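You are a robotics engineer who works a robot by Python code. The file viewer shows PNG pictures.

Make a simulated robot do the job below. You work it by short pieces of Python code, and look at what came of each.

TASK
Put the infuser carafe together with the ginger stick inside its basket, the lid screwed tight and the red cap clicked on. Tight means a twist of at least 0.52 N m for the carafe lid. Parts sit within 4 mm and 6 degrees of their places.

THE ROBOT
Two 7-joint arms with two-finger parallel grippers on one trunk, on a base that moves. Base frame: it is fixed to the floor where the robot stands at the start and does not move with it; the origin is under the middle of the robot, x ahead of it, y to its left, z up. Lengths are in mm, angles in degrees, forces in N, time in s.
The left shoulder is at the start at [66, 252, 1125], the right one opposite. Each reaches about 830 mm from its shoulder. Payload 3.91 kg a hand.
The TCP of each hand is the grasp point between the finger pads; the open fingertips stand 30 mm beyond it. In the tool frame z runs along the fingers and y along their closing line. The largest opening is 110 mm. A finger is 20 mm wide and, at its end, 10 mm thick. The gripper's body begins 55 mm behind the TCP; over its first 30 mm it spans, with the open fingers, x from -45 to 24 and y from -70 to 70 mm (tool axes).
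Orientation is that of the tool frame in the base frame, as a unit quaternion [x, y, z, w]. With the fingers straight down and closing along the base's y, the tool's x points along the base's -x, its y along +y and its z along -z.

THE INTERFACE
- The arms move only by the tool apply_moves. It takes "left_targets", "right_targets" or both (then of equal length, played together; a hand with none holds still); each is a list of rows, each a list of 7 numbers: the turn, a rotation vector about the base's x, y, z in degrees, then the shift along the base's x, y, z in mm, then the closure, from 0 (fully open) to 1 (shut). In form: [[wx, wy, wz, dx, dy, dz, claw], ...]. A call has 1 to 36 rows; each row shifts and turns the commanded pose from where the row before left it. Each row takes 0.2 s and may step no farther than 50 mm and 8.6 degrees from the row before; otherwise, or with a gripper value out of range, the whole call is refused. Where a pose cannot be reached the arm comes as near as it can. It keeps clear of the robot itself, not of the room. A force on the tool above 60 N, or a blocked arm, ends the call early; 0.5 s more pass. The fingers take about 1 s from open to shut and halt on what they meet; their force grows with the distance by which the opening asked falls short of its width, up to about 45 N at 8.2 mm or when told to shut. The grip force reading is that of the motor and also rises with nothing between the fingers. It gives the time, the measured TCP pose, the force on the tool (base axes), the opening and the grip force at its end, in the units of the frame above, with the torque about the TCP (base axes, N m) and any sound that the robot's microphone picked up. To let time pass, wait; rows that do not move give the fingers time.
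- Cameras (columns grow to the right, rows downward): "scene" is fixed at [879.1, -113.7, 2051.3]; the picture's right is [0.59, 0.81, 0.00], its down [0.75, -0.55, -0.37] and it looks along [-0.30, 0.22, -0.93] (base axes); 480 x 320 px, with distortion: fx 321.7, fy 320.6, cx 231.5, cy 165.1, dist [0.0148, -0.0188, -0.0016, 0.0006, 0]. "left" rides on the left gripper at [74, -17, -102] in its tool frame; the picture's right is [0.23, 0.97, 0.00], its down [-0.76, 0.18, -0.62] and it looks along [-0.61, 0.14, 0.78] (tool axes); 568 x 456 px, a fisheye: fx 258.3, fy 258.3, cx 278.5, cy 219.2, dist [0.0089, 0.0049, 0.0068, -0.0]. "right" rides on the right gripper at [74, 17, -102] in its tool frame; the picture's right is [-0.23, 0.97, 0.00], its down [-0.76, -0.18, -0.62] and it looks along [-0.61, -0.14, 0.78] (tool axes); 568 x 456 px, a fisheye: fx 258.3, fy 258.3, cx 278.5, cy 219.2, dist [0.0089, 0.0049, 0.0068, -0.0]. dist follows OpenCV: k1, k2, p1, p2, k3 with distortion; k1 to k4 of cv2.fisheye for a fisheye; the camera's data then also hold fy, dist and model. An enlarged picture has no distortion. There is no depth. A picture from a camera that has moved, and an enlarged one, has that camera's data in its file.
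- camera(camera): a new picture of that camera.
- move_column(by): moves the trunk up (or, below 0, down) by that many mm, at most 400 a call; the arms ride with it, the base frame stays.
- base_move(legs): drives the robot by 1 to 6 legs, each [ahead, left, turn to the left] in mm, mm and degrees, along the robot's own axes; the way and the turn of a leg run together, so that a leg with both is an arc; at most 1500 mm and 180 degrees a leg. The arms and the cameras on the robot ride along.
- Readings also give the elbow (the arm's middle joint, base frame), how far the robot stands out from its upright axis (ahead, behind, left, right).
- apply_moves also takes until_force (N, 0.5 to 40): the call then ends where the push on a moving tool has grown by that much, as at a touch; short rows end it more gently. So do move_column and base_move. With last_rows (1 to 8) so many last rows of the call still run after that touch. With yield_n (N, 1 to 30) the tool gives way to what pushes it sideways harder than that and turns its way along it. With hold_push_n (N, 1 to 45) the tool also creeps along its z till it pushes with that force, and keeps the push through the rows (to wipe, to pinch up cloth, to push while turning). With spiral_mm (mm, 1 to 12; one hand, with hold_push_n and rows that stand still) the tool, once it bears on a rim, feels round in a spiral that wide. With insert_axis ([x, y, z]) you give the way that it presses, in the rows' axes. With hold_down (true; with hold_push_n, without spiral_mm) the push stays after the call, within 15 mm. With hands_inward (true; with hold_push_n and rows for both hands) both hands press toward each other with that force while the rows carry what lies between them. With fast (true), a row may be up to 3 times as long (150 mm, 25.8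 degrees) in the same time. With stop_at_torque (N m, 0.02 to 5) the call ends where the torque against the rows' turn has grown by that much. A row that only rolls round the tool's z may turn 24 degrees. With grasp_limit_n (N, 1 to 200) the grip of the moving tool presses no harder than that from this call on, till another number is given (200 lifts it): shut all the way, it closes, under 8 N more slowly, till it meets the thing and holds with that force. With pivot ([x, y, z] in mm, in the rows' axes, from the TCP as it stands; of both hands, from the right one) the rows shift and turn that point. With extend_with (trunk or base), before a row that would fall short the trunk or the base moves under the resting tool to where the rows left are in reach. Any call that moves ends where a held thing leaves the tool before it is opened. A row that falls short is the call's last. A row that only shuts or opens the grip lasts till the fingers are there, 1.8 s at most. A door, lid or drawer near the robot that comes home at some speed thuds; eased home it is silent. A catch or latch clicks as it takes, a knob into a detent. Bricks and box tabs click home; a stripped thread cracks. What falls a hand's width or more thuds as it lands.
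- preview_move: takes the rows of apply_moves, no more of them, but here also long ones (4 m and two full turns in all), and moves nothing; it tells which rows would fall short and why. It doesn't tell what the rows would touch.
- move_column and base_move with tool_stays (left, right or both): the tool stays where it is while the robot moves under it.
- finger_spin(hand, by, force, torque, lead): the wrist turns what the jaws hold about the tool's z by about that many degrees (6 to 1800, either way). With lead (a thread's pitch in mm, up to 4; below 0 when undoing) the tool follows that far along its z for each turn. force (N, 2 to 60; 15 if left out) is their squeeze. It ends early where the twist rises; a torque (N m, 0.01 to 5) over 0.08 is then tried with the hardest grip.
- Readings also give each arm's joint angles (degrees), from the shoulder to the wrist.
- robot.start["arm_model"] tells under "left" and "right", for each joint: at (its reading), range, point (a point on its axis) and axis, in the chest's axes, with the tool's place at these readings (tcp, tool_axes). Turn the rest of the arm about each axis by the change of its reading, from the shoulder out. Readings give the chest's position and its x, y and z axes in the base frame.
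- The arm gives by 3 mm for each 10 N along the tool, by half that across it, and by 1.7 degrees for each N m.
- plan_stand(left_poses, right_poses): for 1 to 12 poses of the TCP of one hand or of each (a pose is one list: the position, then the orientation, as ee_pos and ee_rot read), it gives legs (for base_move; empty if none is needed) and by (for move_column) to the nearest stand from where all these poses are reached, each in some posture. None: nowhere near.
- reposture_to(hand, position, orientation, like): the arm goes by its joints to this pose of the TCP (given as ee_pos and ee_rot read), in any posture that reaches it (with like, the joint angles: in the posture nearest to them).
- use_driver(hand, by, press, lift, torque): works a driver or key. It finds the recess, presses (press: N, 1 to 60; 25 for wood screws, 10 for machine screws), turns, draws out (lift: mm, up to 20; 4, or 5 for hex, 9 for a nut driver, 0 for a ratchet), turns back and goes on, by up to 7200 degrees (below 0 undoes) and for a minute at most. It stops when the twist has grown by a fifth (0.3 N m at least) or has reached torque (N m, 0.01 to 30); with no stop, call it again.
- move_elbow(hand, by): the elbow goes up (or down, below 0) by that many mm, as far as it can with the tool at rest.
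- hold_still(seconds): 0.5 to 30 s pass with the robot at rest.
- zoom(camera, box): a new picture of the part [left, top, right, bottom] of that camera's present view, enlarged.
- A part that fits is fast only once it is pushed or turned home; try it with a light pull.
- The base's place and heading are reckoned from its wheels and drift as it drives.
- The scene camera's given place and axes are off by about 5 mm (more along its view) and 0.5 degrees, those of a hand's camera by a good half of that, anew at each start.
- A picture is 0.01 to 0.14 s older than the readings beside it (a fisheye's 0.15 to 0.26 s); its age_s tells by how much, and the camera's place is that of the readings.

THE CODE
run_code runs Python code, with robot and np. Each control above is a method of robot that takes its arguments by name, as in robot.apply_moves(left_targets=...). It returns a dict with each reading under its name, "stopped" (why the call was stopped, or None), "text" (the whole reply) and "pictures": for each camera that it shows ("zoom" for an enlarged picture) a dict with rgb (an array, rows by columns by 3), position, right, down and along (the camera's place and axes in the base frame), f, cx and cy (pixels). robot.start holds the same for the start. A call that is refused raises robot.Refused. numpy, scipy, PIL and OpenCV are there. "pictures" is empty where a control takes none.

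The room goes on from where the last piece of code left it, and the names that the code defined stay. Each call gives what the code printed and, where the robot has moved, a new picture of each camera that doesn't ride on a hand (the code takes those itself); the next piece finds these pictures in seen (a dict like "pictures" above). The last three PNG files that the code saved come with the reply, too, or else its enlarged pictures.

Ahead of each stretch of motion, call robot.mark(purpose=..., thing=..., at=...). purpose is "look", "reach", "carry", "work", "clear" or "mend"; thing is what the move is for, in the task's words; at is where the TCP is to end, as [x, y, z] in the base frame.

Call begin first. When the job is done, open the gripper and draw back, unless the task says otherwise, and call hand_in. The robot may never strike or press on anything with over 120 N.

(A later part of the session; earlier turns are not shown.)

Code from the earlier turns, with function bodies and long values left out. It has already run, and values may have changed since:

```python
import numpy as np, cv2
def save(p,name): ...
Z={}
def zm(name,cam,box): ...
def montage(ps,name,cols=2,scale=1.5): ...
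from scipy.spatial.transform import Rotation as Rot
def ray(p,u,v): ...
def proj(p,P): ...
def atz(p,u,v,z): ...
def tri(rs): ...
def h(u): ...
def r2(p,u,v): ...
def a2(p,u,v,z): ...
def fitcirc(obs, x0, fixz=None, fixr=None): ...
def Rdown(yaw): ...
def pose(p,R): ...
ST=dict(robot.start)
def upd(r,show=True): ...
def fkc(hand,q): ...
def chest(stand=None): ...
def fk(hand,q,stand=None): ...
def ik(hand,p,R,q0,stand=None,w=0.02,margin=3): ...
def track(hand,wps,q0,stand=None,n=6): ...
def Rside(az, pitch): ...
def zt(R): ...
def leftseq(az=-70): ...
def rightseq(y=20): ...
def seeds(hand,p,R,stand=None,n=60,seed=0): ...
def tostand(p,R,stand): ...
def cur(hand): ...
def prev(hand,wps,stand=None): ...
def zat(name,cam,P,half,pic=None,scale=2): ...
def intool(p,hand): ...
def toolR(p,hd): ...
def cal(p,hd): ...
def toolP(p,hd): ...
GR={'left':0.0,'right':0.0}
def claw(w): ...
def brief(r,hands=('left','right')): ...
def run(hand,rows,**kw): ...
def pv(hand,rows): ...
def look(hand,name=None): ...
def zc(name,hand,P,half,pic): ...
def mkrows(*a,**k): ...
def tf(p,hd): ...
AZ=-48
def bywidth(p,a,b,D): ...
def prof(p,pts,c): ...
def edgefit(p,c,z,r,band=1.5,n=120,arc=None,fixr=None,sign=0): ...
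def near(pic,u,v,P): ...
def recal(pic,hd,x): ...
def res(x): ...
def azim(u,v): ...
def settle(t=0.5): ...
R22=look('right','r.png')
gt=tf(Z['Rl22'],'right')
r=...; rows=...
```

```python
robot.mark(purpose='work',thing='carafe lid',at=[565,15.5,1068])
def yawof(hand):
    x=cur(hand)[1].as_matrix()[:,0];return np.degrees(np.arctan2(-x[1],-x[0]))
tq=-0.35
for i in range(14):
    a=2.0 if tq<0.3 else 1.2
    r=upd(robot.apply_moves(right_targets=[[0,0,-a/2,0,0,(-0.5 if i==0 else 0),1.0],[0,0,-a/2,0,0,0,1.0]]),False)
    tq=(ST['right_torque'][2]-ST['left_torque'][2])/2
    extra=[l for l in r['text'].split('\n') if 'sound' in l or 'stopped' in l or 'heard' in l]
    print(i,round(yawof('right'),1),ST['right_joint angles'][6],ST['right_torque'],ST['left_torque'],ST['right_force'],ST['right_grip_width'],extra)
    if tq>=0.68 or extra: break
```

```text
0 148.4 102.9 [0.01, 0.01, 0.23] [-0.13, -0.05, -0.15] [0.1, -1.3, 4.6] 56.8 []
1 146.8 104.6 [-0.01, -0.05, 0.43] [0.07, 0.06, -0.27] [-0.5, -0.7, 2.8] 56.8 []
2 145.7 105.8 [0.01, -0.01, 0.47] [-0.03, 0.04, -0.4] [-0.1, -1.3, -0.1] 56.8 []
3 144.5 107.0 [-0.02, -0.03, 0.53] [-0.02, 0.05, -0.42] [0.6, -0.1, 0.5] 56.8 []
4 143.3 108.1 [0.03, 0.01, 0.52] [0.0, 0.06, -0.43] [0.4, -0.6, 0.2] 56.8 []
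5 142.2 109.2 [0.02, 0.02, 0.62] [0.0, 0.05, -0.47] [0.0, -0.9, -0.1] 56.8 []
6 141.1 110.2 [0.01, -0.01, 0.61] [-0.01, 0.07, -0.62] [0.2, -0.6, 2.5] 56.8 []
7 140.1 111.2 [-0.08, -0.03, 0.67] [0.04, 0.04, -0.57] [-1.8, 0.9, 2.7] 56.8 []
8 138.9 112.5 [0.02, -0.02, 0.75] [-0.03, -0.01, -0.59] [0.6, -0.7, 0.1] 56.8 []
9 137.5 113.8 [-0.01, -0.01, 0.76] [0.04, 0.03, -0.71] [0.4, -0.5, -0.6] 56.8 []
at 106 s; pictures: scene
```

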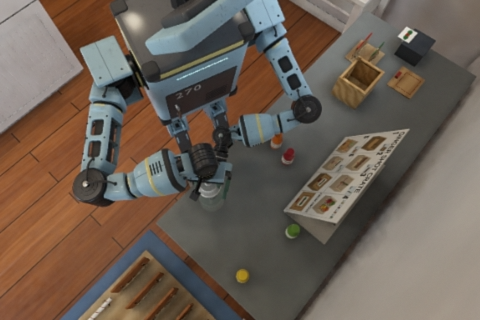

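```python
p,R=cur('right');GR['right']=claw(75)
rows=[[0,0,0,0,0,0,claw(75)]]+mkrows('right',[(p+[0,0,58],R,claw(95)),([580,-215,1150],Rdown(182),0.0)],step=32,ang=7.5,blend=0.35)
t=pv('right',rows)
p,R=cur('left');GR['left']=0.0
Rc=Rdown(-55);capxy=np.array([493.3,130.3])
back=-np.r_[zt(R)[:2]/np.linalg.norm(zt(R)[:2]),0]
wl=[(p+back*55+[0,0,8],Rside(AZ,30),0.0),([497,122,955],Rside(-54,78),claw(70)),([*capxy,915],Rc,claw(58))]
rowsL=[[0,0,0,0,0,0,0.0]]+mkrows('left',wl,step=28,ang=7.5,blend=0.4)
t2=pv('left',rowsL)
# clearance of the gripper's corners from the carafe's axis along the way
pp,Rp=p.copy(),R;pts=np.array([[x,y,z] for x,ys,z in ((-45,(-20,0,20),-55),(-24,(-70,0,70),-55),(-45,(0,),-100),(-45,(0,),-190)) for y in ys],float)
for r_ in rowsL:
    pp=pp+r_[3:6];Rp=Rot.from_rotvec(np.radians(r_[:3]))*Rp;w=55*(1-r_[6])
    B=pp+Rp.apply(pts);F=pp+Rp.apply([[x,y,30] for x in(-10,10) for y in(-w,w)])
    print(np.round(pp),round(np.hypot(*(B[:,:2]-[564,15]).T).min()),round(np.hypot(*(F[:,:2]-[564,15]).T).min()),'cam',np.round(pp+Rp.apply([95,-20,-120])),'wrist',np.round(pp+Rp.apply([0,0,-190])))
track('left',[('',w_[0],w_[1]) for w_ in wl],ST['left_joint angles'],n=3)
if 'short' not in t:
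    robot.mark(purpose='clear',thing='carafe lid',at=[580,-215,1150])
    run('right',rows);settle()
    R24=look('right','r.png'); zc('Rc24','right',[564,15,1030],40,R24)
    zat('S24','scene',[563,15,1040],30,seen['scene']);
```

```text
preview: every row is in reach
preview: every row is in reach
[554.  28. 946.] 52 55 cam [445. 125. 898.] wrist [ 438.  163. 1011.]
[547.  36. 947.] 61 54 cam [435. 134. 905.] wrist [ 432.  169. 1019.]
[533.  53. 951.] 79 56 cam [419. 152. 918.] wrist [ 420.  181. 1034.]
[519.  71. 954.] 94 65 cam [403. 172. 938.] wrist [ 412.  191. 1056.]
[514.  80. 954.] 96 69 cam [399. 182. 957.] wrist [ 418.  190. 1075.]
[511.  87. 954.] 95 74 cam [398. 191. 975.] wrist [ 426.  187. 1092.]
[508.  95. 954.] 94 81 cam [399. 197. 993.] wrist [ 435.  182. 1107.]
[505. 102. 955.] 94 89 cam [ 401.  201. 1011.] wrist [ 445.  176. 1119.]
[502. 110. 955.] 93 97 cam [ 404.  204. 1028.] wrist [ 456.  168. 1130.]
[499. 118. 955.] 93 107 cam [ 409.  205. 1044.] wrist [ 467.  159. 1137.]
[496. 124. 945.] 93 116 cam [ 414.  204. 1048.] wrist [ 479.  148. 1132.]
[494. 128. 925.] 91 123 cam [ 419.  199. 1040.] wrist [ 488.  137. 1115.]
[493. 130. 915.] 90 127 cam [ 422.  197. 1035.] wrist [ 493.  130. 1105.]
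    [  79.   14. -109.  124.   -3.  -75.   88.] err 0.0 elbow [ 558.  457. 1097.]
    [ 91.  12. -98. 119.  64. -81.  63.] err 0.0 elbow [ 582.  442. 1166.]
    [  89.    9. -100.  110.   72.  -83.   56.] err 0.0 elbow [ 577.  424. 1149.]
time_s: 108.6
right_ee_pos: [581.0, -217.9, 1148.6]
right_ee_rot: [1.0, 0.008, 0.0, -0.003]
right_force: [-0.3, -0.2, -0.1]
right_torque: [0.01, 0.03, 0.0]
right_grip_width: 107.8
right_finger_force: 0.1
right_joint angles: [102.3, 62.0, -71.6, 103.5, -85.7, 107.3, 32.9]
right_elbow: [320.1, -352.5, 1242.6]
right joints allow a turn about the tool's z of: [140.0, -200.0]
chest position: [199.3, 201.3, 1242.9]
tool by camera [ 579.62 -214.81 1149.95]
at 109 s; pictures: scene, r.png, Rc24.png, S24.png
```

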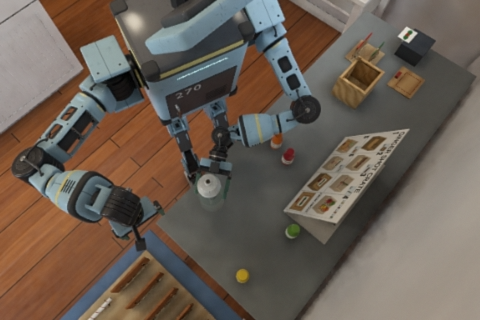

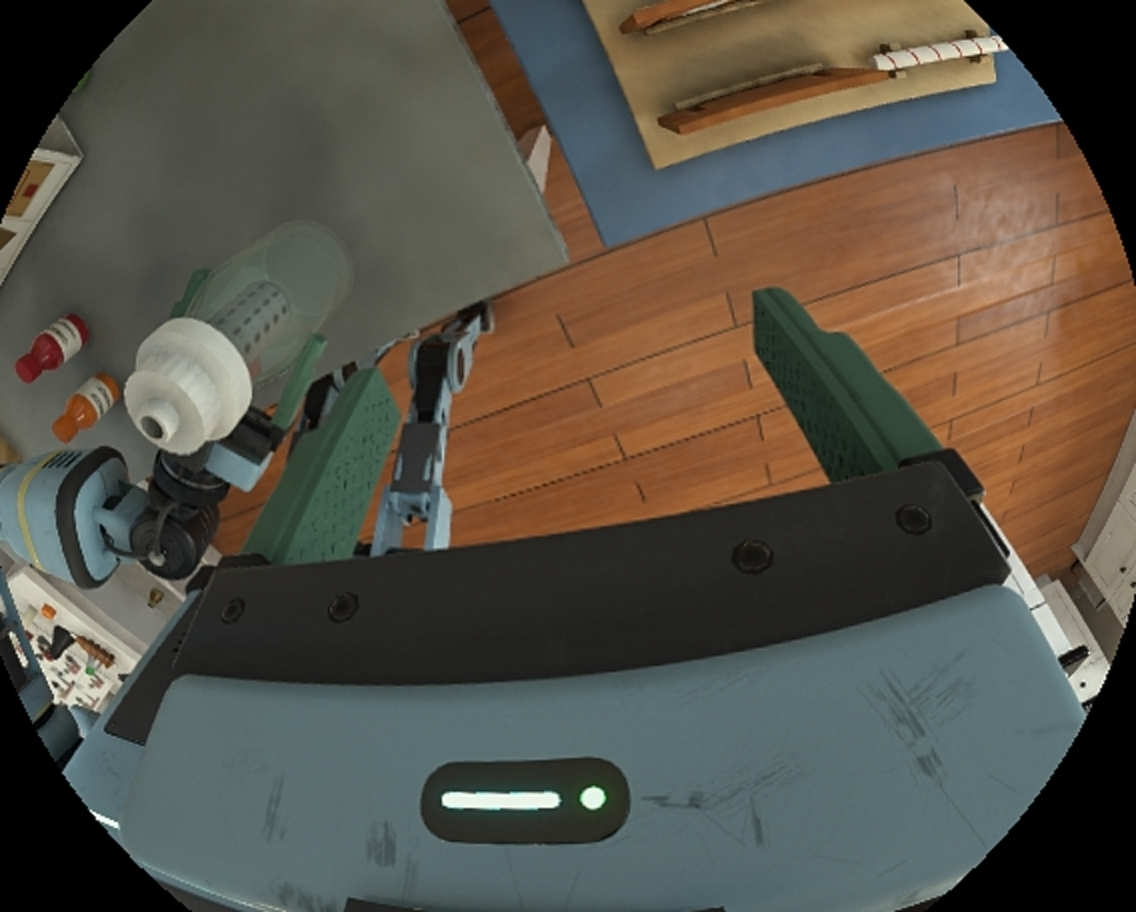

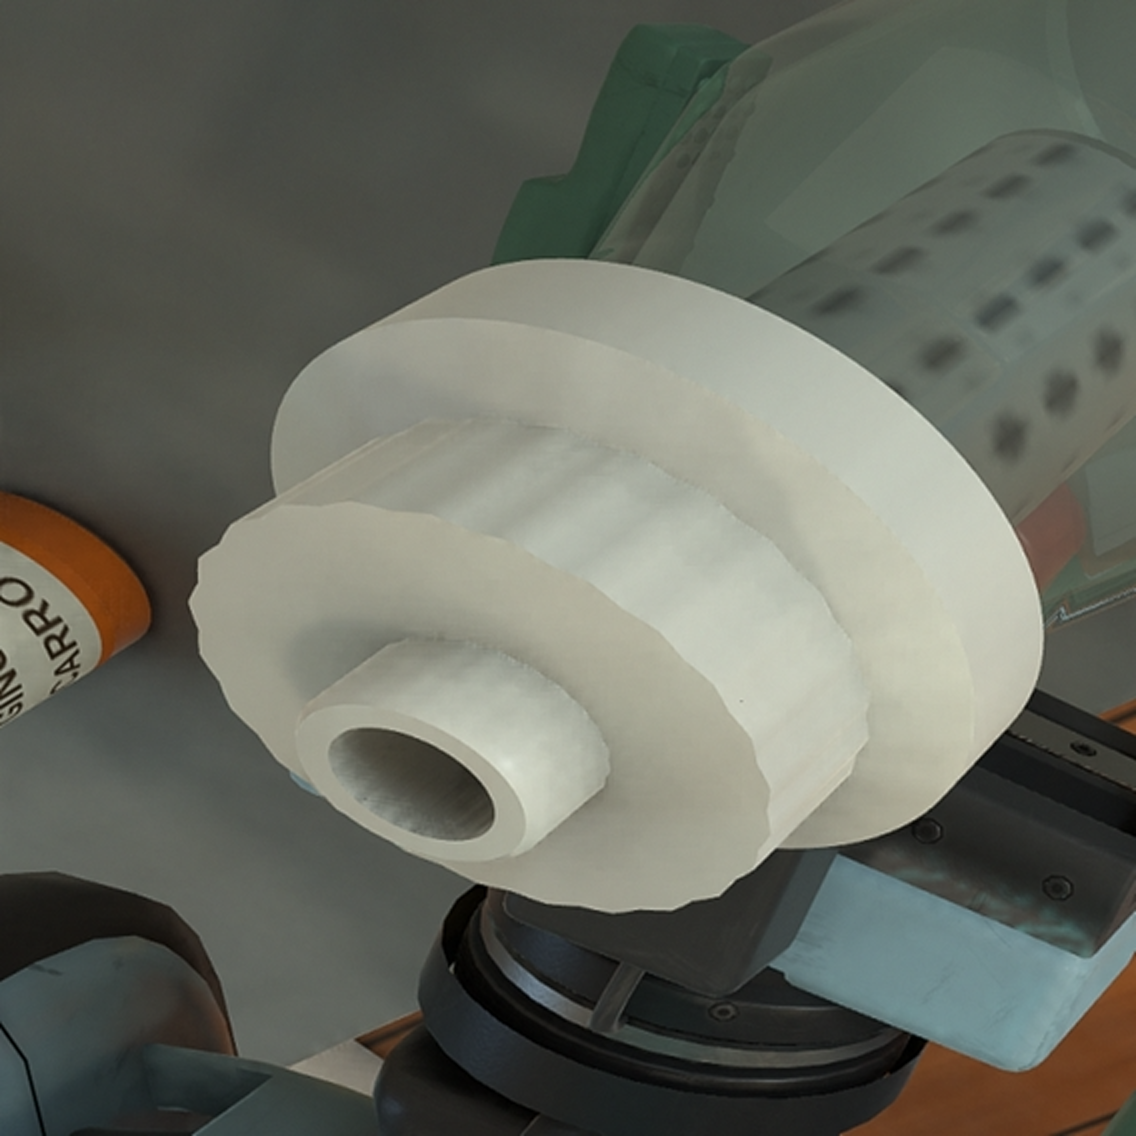

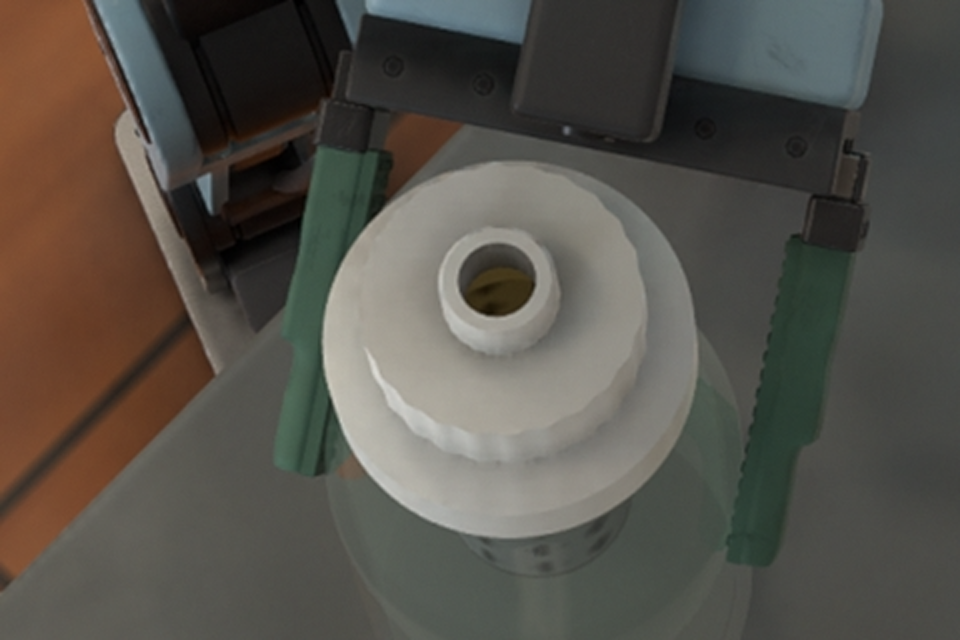

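```python
rowsL=[[0,0,0,0,0,0,0.0]]+mkrows('left',wl,step=28,ang=7.5,blend=0.4)
robot.mark(purpose='clear',thing='carafe',at=[float(x) for x in cur('left')[0]])
r=upd(robot.apply_moves(left_targets=rowsL[:1]),False)
robot.mark(purpose='reach',thing='red cap',at=[493.3,130.3,875])
run('left',rowsL[1:]);settle()
L25=look('left','l.png'); zc('Lcap25','left',[493.3,130.3,852],45,L25)
R25=look('right'); zc('Rc25','right',[564,15,1050],35,R25);
```

```text
time_s: 112.7
left_ee_pos: [493.6, 130.9, 914.2]
left_ee_rot: [0.46, 0.888, -0.001, -0.001]
left_force: [0.8, 0.0, 0.5]
left_torque: [-0.03, 0.0, 0.02]
left_grip_width: 57.9
left_finger_force: 0.1
left_joint angles: [90.0, 8.9, -101.7, 109.6, 73.4, -81.7, 56.7]
left_elbow: [577.5, 421.9, 1158.2]
left joints allow a turn about the tool's z of: [230.0, -130.0]
chest position: [199.5, 201.4, 1242.6]
tool by camera [491.81 129.47 915.01]
tool by camera [ 579.56 -214.86 1150.13]
at 113 s; pictures: scene, l.png, Lcap25.png, Rc25.png
```

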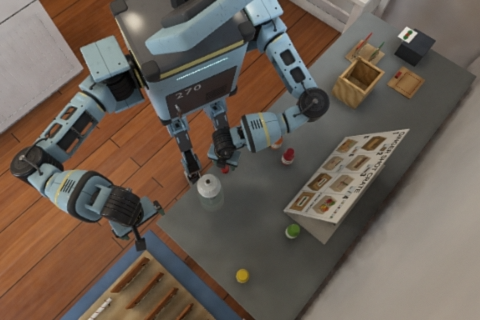

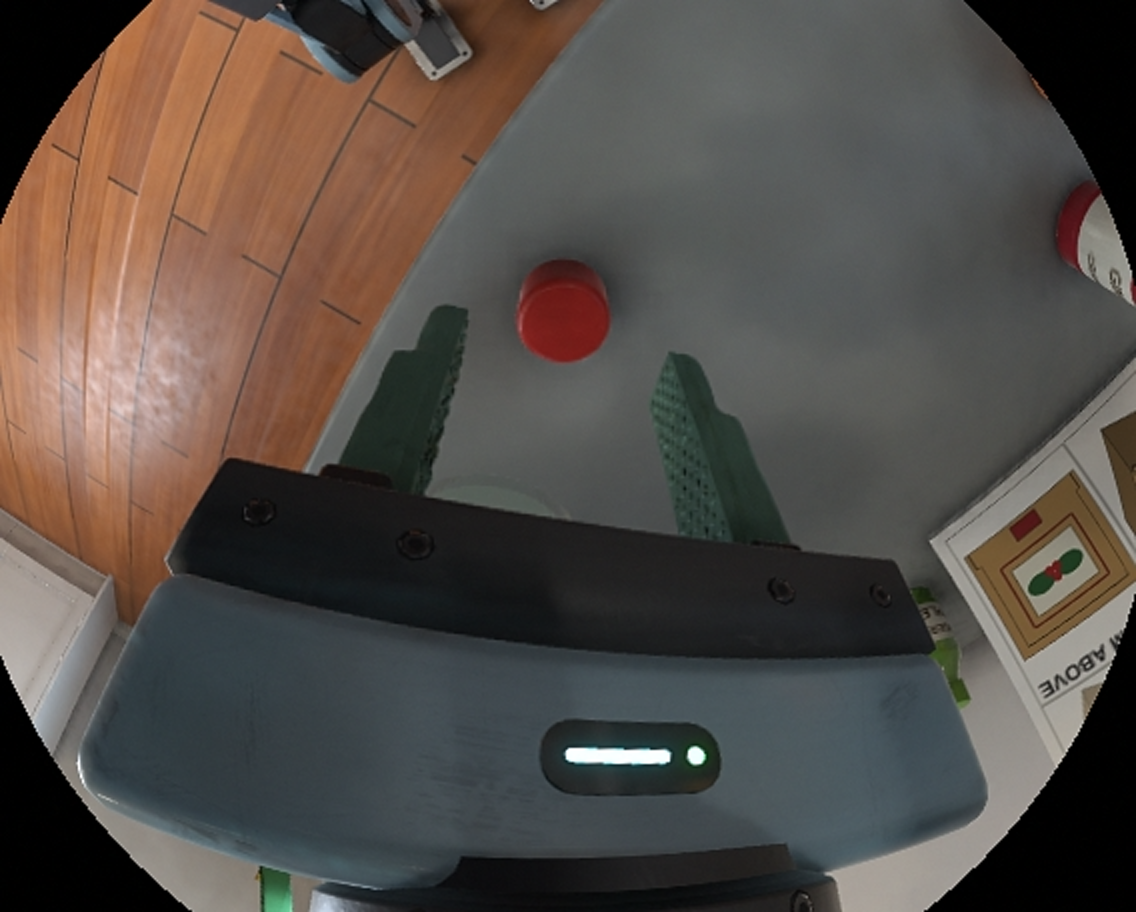

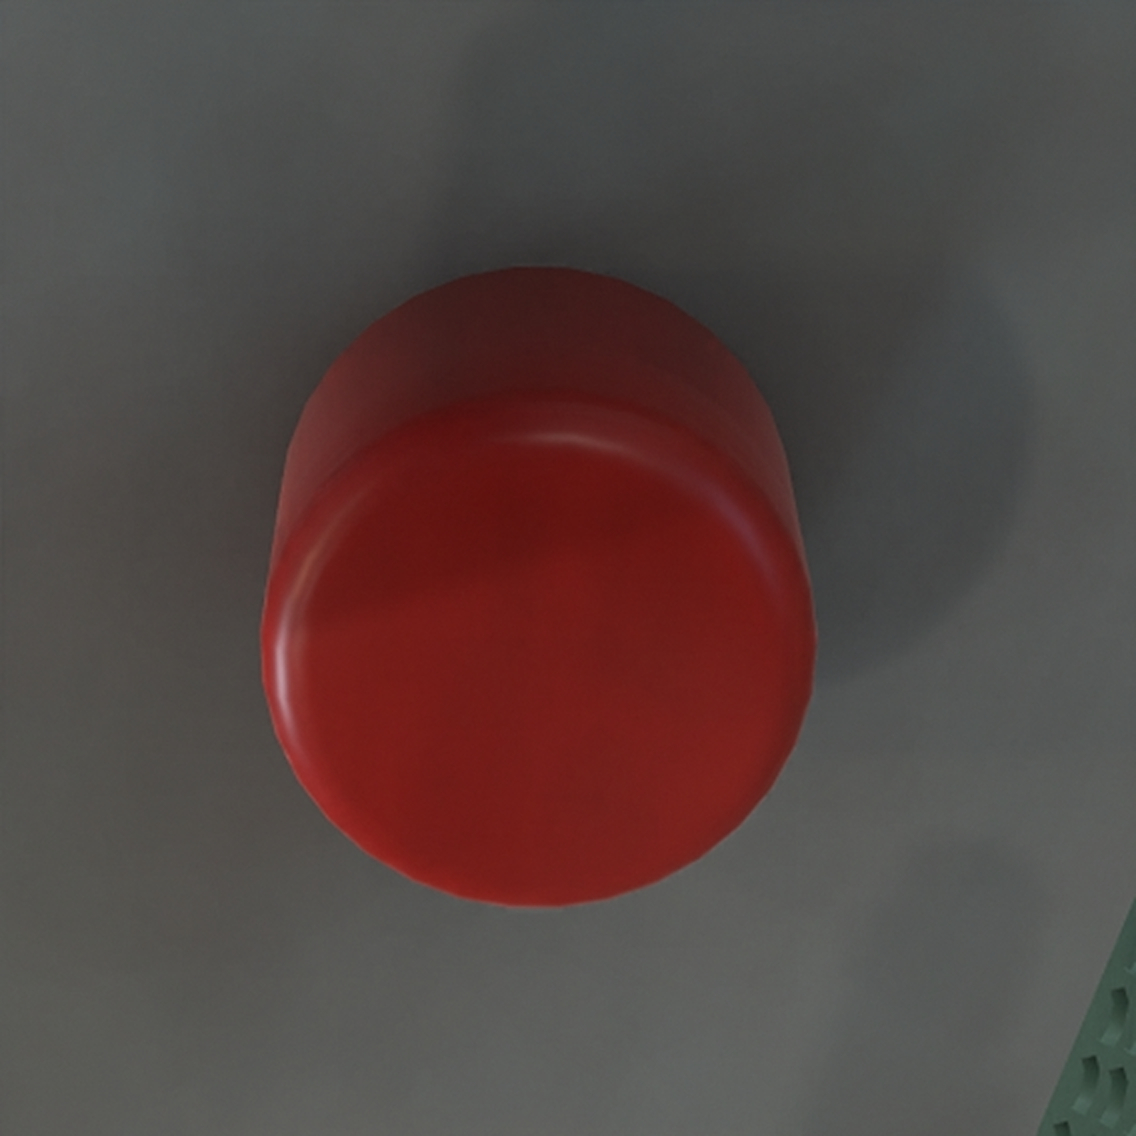

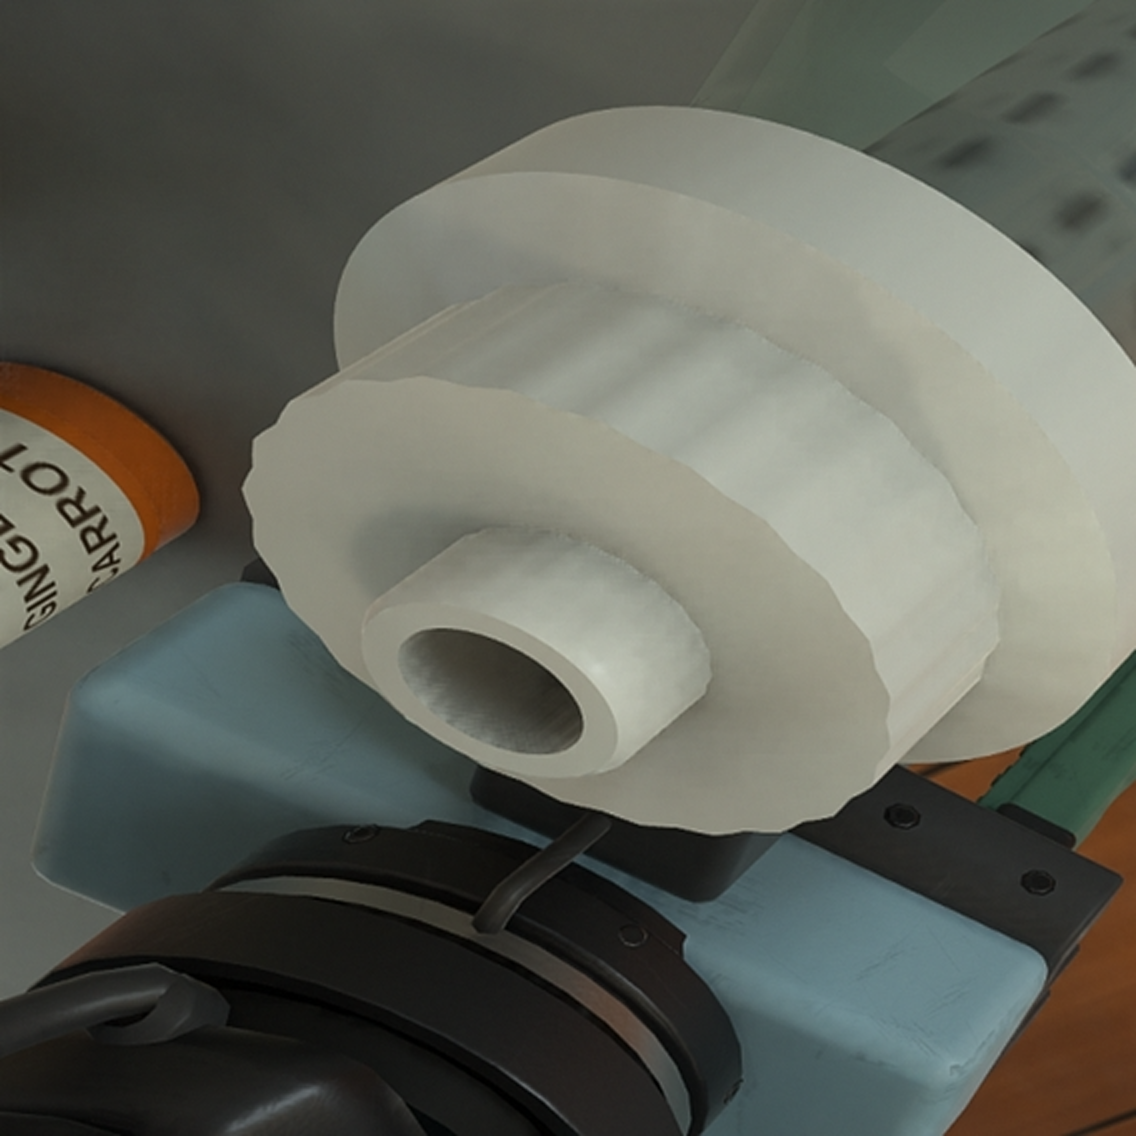

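```python
gt=tf(Z['Lcap25'],'left')
top25=[(261,640),(817,635),(540,907),(330,822),(745,820),(420,882),(660,880),(283,745),(795,745)]
bot25=[(540,266),(400,305),(680,308),(315,392),(760,390)]
for r_ in (15.6,15.8,16.0): print(r_,fitcirc([(gt,top25)],[0,0,56,16],fixr=r_)[0],fitcirc([(gt,bot25)],[0,0,73,16],fixr=r_)[0])
for z in (71,73,75): print(fitcirc([(gt,bot25)],[0,0,73,16],fixr=15.8,fixz=z)[0])
print('with far view',fitcirc([(Z['Lcap25'],top25),(Z['Lcap5'],[(555,33),(340,340),(783,350),(570,668),(410,110),(705,112)])],[493,130,859,16]))
print('spout R',fitcirc([(Z['Rc25'],[(397,660),(440,628),(530,655),(583,725),(538,754),(450,728)])],[565,15,1068,8],fixz=1067.8))
```

```text
15.6 [-0.06  0.09 54.2  15.6 ] [ 0.08  0.07 73.48 15.6 ]
15.8 [-0.99  0.33 56.19 15.8 ] [-0.85  0.31 75.73 15.8 ]
16.0 [-1.91  0.57 58.19 16.  ] [-1.77  0.55 77.97 16.  ]
[ 0.59 -0.07 71.   15.8 ]
[-0.02  0.09 73.   15.8 ]
[-0.63  0.25 75.   15.8 ]
with far view (array([492.58, 129.22, 859.24,  15.84]), array([ 0.2, -0.3,  0.1,  0.3, -0.2,  0.1, -0.1,  0. , -0.3,  0.1, -0.4,
        0.4, -0.2, -0.1,  0.4]))
spout R (array([ 564.2 ,   17.67, 1067.8 ,    8.09]), array([-0.1, -0.1,  0.2, -0.1, -0.2,  0.2]))
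at 113 s; pictures: none, as the robot has not moved
```

```python
p,R=cur('left')
tgt=p+R.apply([-0.4,0.2,39])
robot.mark(purpose='reach',thing='red cap',at=[float(x) for x in tgt])
rows=mkrows('left',[(tgt,R,claw(48))],step=14)+[[0,0,0,0,0,0,claw(48)],[0,0,0,0,0,0,1.0]]
run('left',rows,grasp_limit_n=200)
p,R=cur('left')
pre=[[0,0,0,0,0,d,1.0] for d in (3,7)]
rows=pre+mkrows('left',[([494,129,1040],Rc,1),([520,88,1125],Rc,1),([564.3,15.5,1122],Rc,1)],step=28,blend=0.5,start=(p+[0,0,10],R))
t=pv('left',rows)
if 'short' not in t and 28<ST['left_grip_width']<33:
    robot.mark(purpose='carry',thing='red cap',at=[564.3,15.5,1093])
    run('left',rows);settle()
    L26=look('left'); zc('Lcap26','left',[564.3,15.5,1070],70,L26)
    R26=look('right'); zc('Rc26','right',[564,17,1072],32,R26);
```

```text
time_s: 114.9
left_ee_pos: [494.0, 129.8, 875.5]
left_ee_rot: [0.46, 0.888, 0.003, 0.0]
left_force: [1.1, -0.3, 0.5]
left_mean force: [-0.11, 0.11, -0.01]
left_torque: [-0.01, 0.0, -0.03]
left_grip_width: 30.9
left_finger_force: 45.1
left_joint angles: [87.0, 8.0, -105.3, 106.1, 69.6, -78.6, 55.9]
left_elbow: [571.5, 419.0, 1138.1]
left joints allow a turn about the tool's z of: [230.0, -140.0]
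chest position: [199.5, 201.3, 1242.4]
preview: every row is in reach
time_s: 118.6
left_ee_pos: [564.0, 17.4, 1121.5]
left_ee_rot: [0.463, 0.886, -0.002, 0.001]
left_force: [0.7, 0.1, -0.2]
left_torque: [0.01, 0.0, -0.02]
left_grip_width: 30.9
left_finger_force: 45.0
left_joint angles: [108.6, -8.5, -83.3, 78.1, 94.3, -96.6, 40.2]
left_elbow: [563.4, 323.4, 1272.1]
left joints allow a turn about the tool's z of: [210.0, -130.0]
chest position: [199.6, 201.3, 1242.4]
tool by camera [ 562.69   15.12 1123.57]
tool by camera [ 579.55 -214.86 1150.03]
at 119 s; pictures: scene, Lcap26.png, Rc26.png
```

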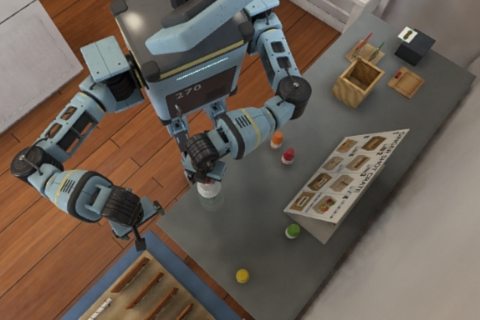

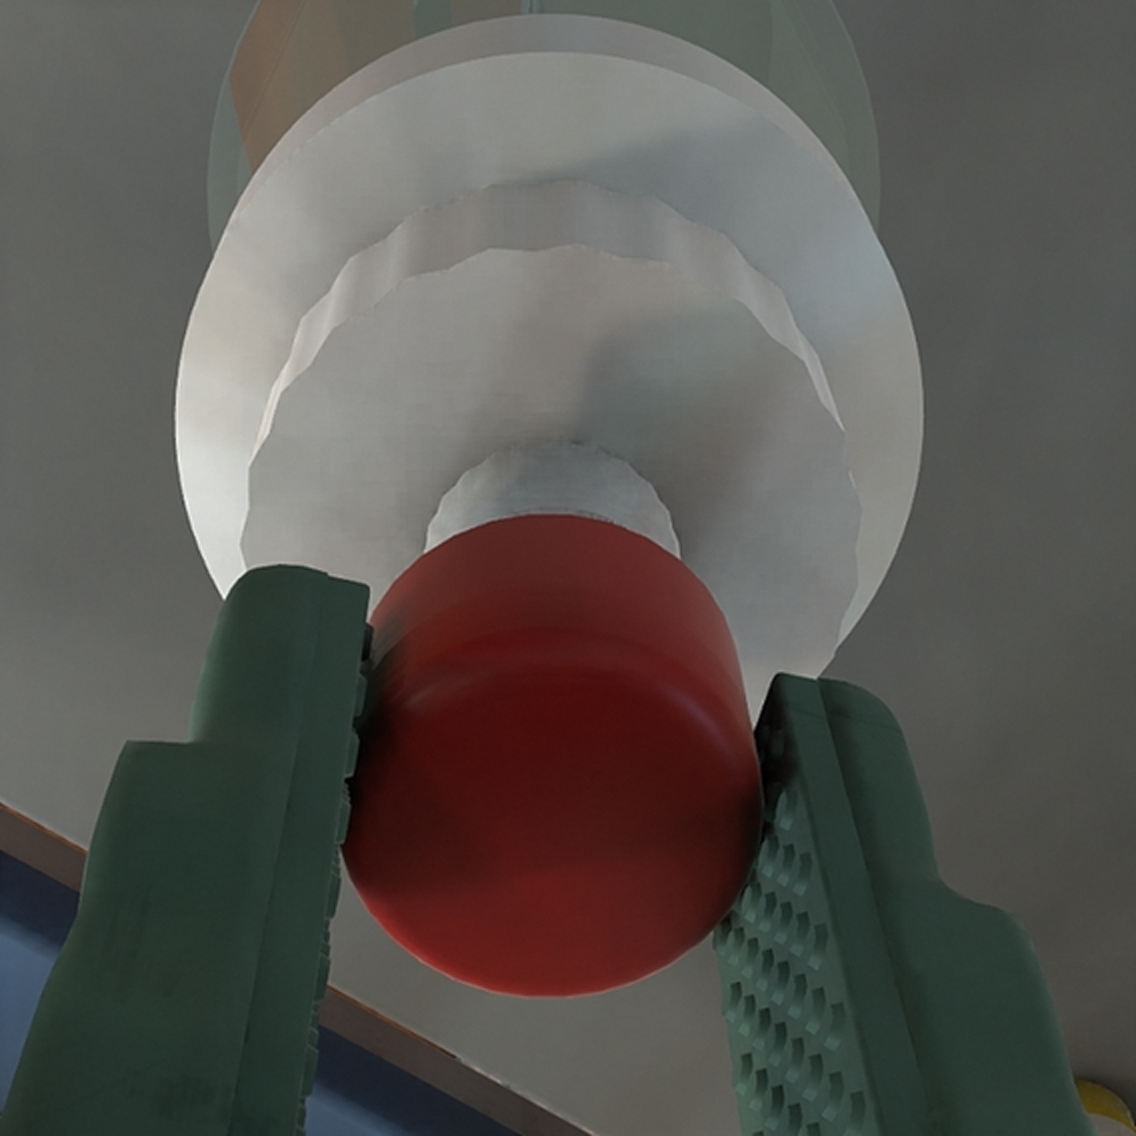

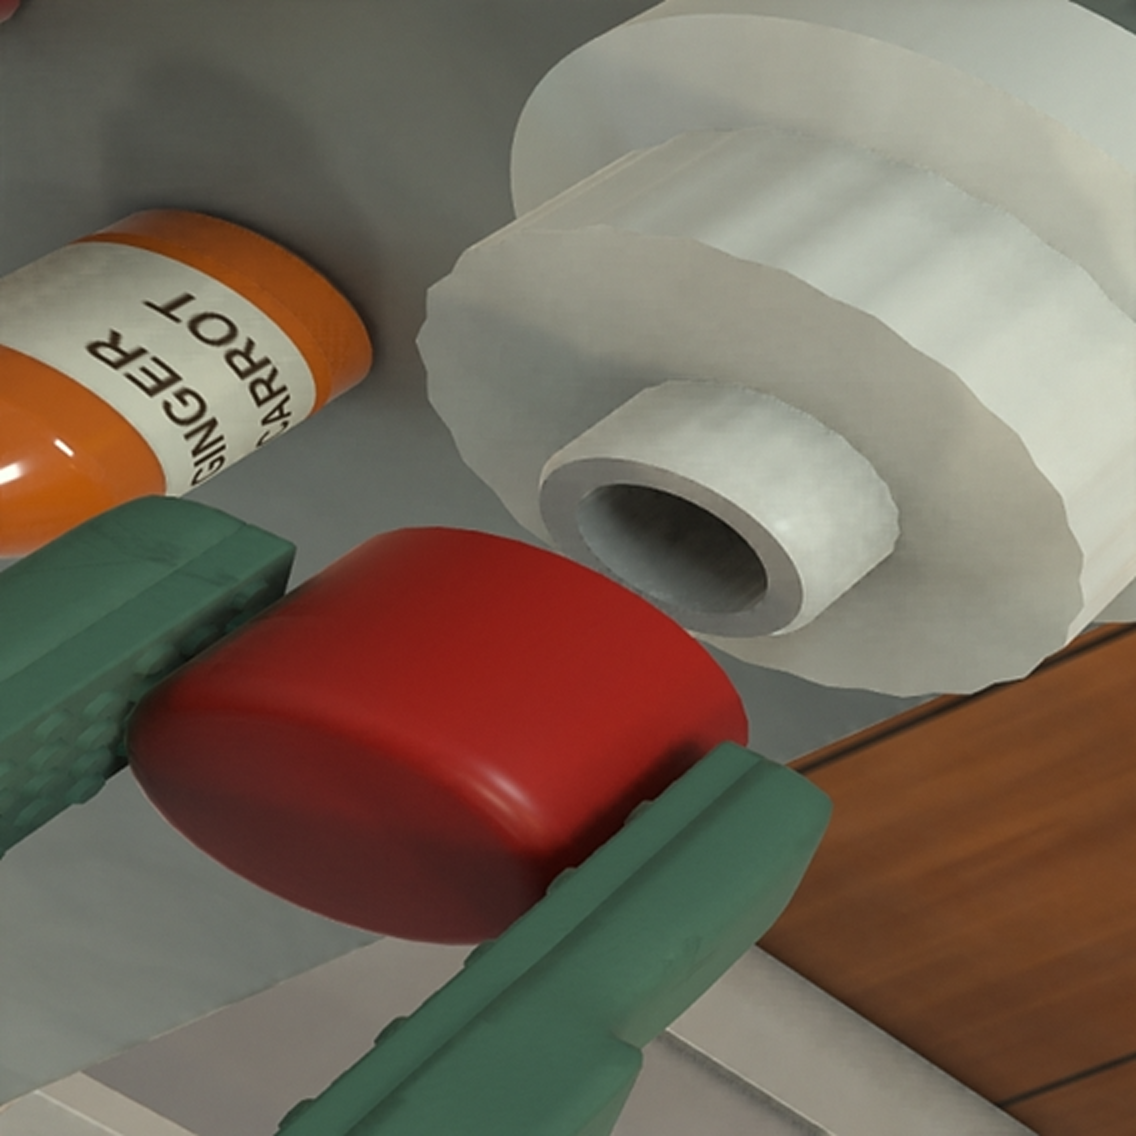

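```python
gt=tf(Z['Lcap26'],'left')
ct=[(553,997),(430,963),(675,962),(368,905),(343,850),(735,905)]
cb_=[(553,514),(460,536),(650,537),(395,585),(712,592)]
for r_ in (15.6,15.8): print('cap',r_,fitcirc([(gt,ct)],[0,0,16,16],fixr=r_)[0],fitcirc([(gt,cb_)],[0,0,34,16],fixr=r_)[0])
for z in (15,16,17): print('cap top',fitcirc([(gt,ct)],[0,0,16,16],fixr=15.8,fixz=z)[0], 'bottom',fitcirc([(gt,cb_)],[0,0,16,16],fixr=15.8,fixz=z+18)[0])
sk=[(550,51),(175,420),(924,412),(290,155),(810,153),(210,570),(885,585)]
for r_ in (38.8,39): print('skirt',fitcirc([(gt,sk)],[0,0,90,39],fixr=r_))
print('spout foot',fitcirc([(gt,[(553,439),(427,535),(678,538),(470,468),(636,468)])],[0,0,66,12],fixz=66)[0])
g=Z['Rc26']
sp_=fitcirc([(g,[(577,515),(620,484),(712,512),(767,585),(725,613),(635,590)])],[565,15,1068,8],fixz=1067.8);print('spout',sp_)
cbR=[(380,535),(435,527),(540,548),(640,597),(715,660),(748,722)]
for z in (1086,1088,1090): print('cap',fitcirc([(g,cbR)],[565,15,z,15.8],fixz=z))
v=sp_[0][:2]-g['position'][:2];v/=np.linalg.norm(v);print('view',v)
```

```text
cap 15.6 [-0.09  0.28 16.6  15.6 ] [ 0.82  0.11 34.86 15.6 ]
cap 15.8 [-1.02  0.52 18.11 15.8 ] [-0.1   0.35 36.61 15.8 ]
cap top [ 1.45 -0.01 15.   15.8 ] bottom [ 1.31 -0.05 33.   15.8 ]
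cap top [ 0.66  0.16 16.   15.8 ] bottom [ 0.92  0.06 34.   15.8 ]
cap top [-0.14  0.33 17.   15.8 ] bottom [ 0.53  0.17 35.   15.8 ]
skirt (array([-1.  ,  1.02, 89.03, 38.8 ]), array([ 0. ,  0.1, -0.2,  0.1, -0.1, -0.2,  0.2]))
skirt (array([-1.38,  1.12, 90.01, 39.  ]), array([ 0. ,  0.1, -0.2,  0.1, -0.1, -0.2,  0.2]))
spout foot [-1.69  1.16 66.   12.12]
spout (array([ 564.11,   17.67, 1067.8 ,    8.05]), array([-0.2, -0.1,  0.2, -0. , -0.2,  0.3]))
cap (array([ 563.96,   14.61, 1086.  ,   15.84]), array([-0.,  0.,  0., -0.,  0.,  0.]))
cap (array([ 565.03,   11.57, 1088.  ,   15.64]), array([-0.,  0.,  0., -0.,  0.,  0.]))
cap (array([ 566.09,    8.54, 1090.  ,   15.44]), array([-0.,  0.,  0., -0.,  0.,  0.]))
view [-0.33  0.94]
at 119 s; pictures: none, as the robot has not moved
```

```python
robot.mark(purpose='carry',thing='red cap',at=[565,15.3,1093])
run('left',[[0,0,0,0.8,-0.45,-5,1.0],[0,0,0,0.8,-0.45,-6,1.0],[0,0,0,0,0,-4,1.0]]);settle()
L27=look('left'); zc('Lcap27','left',[564.3,15.5,1060],75,L27)
R27=look('right'); zc('Rc27','right',[564,17,1072],32,R27);
gt=tf(Z['Lcap27'],'left')
for z in (73.5,75,76.5): print('skirt',z,edgefit(gt,[0,0.3],z,39,band=2,arc=(-100,80)))
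for z in (34,35.5): print('cap bottom',z,edgefit(gt,[0.4,0.2],z,15.7,band=1.2,arc=(-65,45)))
for z in (1070,1071.5): print('cap R',z,edgefit(Z['Rc27'],[564.1,17.7],z,15.8,band=3,arc=(-135,-10)))
```

```text
time_s: 119.9
left_ee_pos: [564.7, 15.3, 1108.2]
left_ee_rot: [0.463, 0.886, -0.002, 0.001]
left_force: [0.7, 0.2, 0.2]
left_torque: [0.01, 0.03, -0.03]
left_grip_width: 30.9
left_finger_force: 45.3
left_joint angles: [107.2, -8.5, -84.3, 78.1, 93.1, -95.5, 40.0]
left_elbow: [567.4, 323.2, 1263.7]
left joints allow a turn about the tool's z of: [210.0, -130.0]
chest position: [199.6, 201.2, 1242.4]
tool by camera [ 564.44   13.95 1108.83]
tool by camera [ 579.55 -214.84 1150.04]
skirt 73.5 (array([ 0.97, -0.25, 38.45]), 114, 0.04806089647047429)
skirt 75 (array([ 0.35, -0.09, 38.8 ]), 114, 0.042960780835251455)
skirt 76.5 (array([-0.26,  0.07, 39.13]), 113, 0.040281922954754634)
cap bottom 34 (array([ 1.3 , -0.37, 15.46]), 120, 0.027172847745824846)
cap bottom 35.5 (array([ 0.51, -0.16, 15.63]), 120, 0.03712738913378999)
cap R 1070 (array([564.85,  16.27,  16.02]), 120, 0.034596357577303394)
cap R 1071.5 (array([566.92,  13.07,  14.42]), 43, 0.11674476115417676)
at 120 s; pictures: scene, Lcap27.png, Rc27.png
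```

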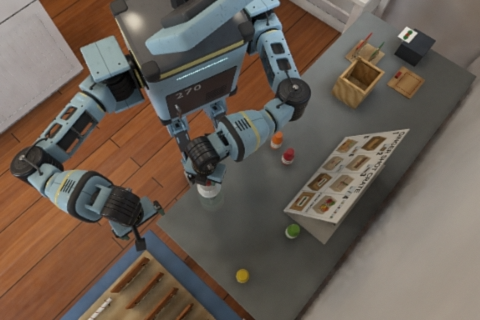

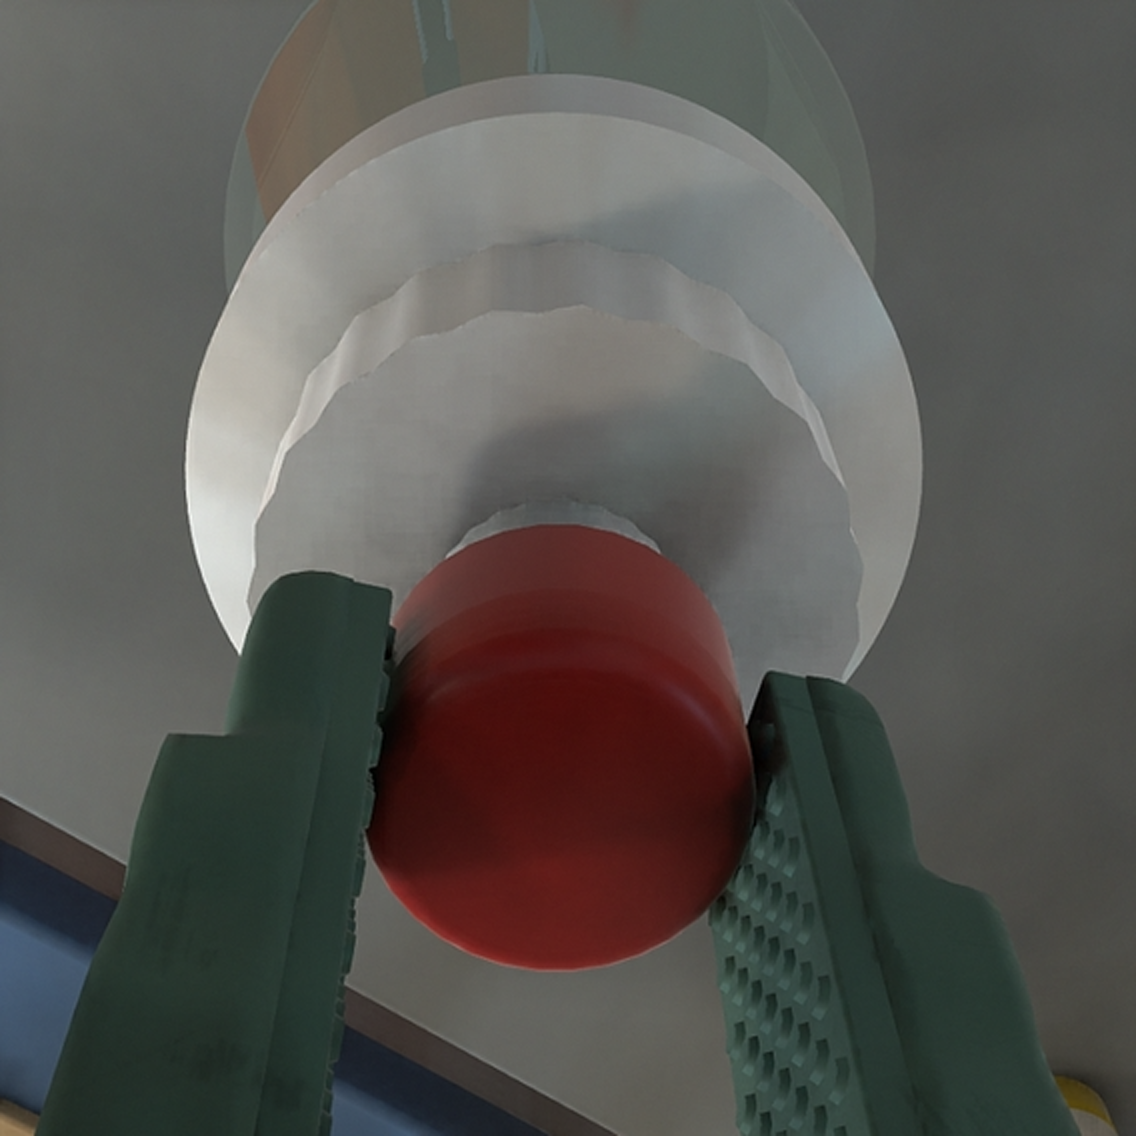

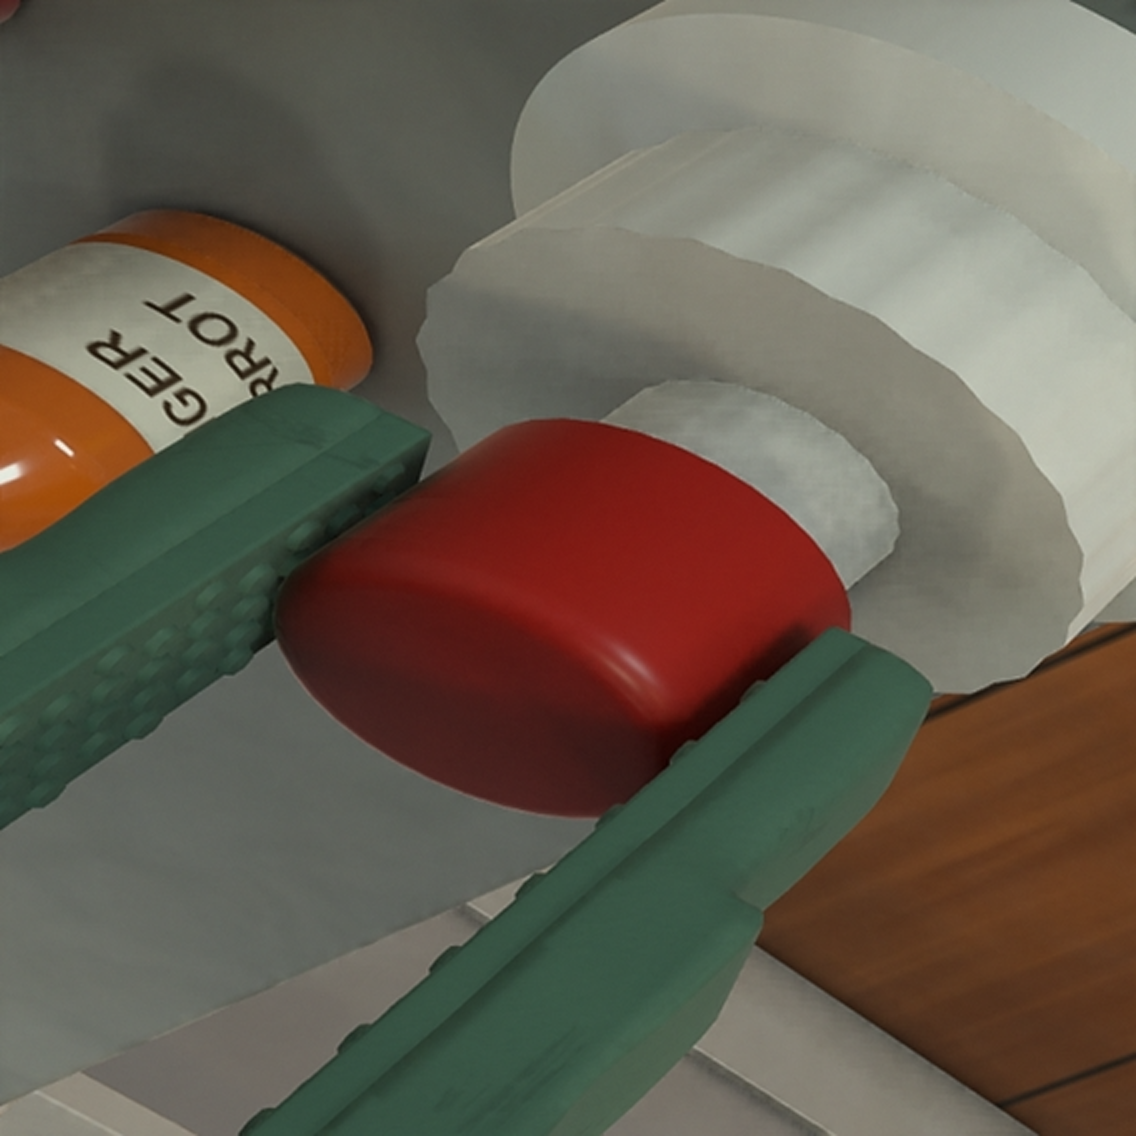

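```python
robot.mark(purpose='work',thing='red cap',at=[564.7,15,1093])
r=run('left',[[0,0,0,0,0,-1.5,1.0]]*8+[[0,0,0,0,0,-1.0,1.0]]*12,until_force=25)
settle();print(ST['left_ee_pos'],ST['left_mean force'])
L28=look('left'); zc('Lcap28','left',[564.3,15.5,1055],75,L28)
R28=look('right'); zc('Rc28','right',[564,17,1072],32,R28);
```

```text
time_s: 125.3
left_ee_pos: [565.2, 14.0, 1094.6]
left_ee_rot: [0.463, 0.886, -0.001, 0.001]
left_force: [-0.2, 1.5, 1.3]
left_torque: [0.01, -0.01, -0.03]
left_grip_width: 30.9
left_finger_force: 44.8
left_joint angles: [106.8, -8.3, -85.9, 78.5, 92.9, -94.0, 40.1]
left_elbow: [562.1, 323.8, 1257.7]
left joints allow a turn about the tool's z of: [210.0, -130.0]
chest position: [198.5, 200.8, 1242.4]
heard: snap
stopped in row 20 (left hand): the force on the tool changed by as much as was asked; the commanded pose now lies on the row's line, as far along as the tool got
[565.3, 13.9, 1094.6] [-0.93, 1.04, 1.85]
tool by camera [ 565.17   14.7  1094.71]
tool by camera [ 578.99 -214.46 1150.27]
at 126 s; pictures: scene, Lcap28.png, Rc28.png
```

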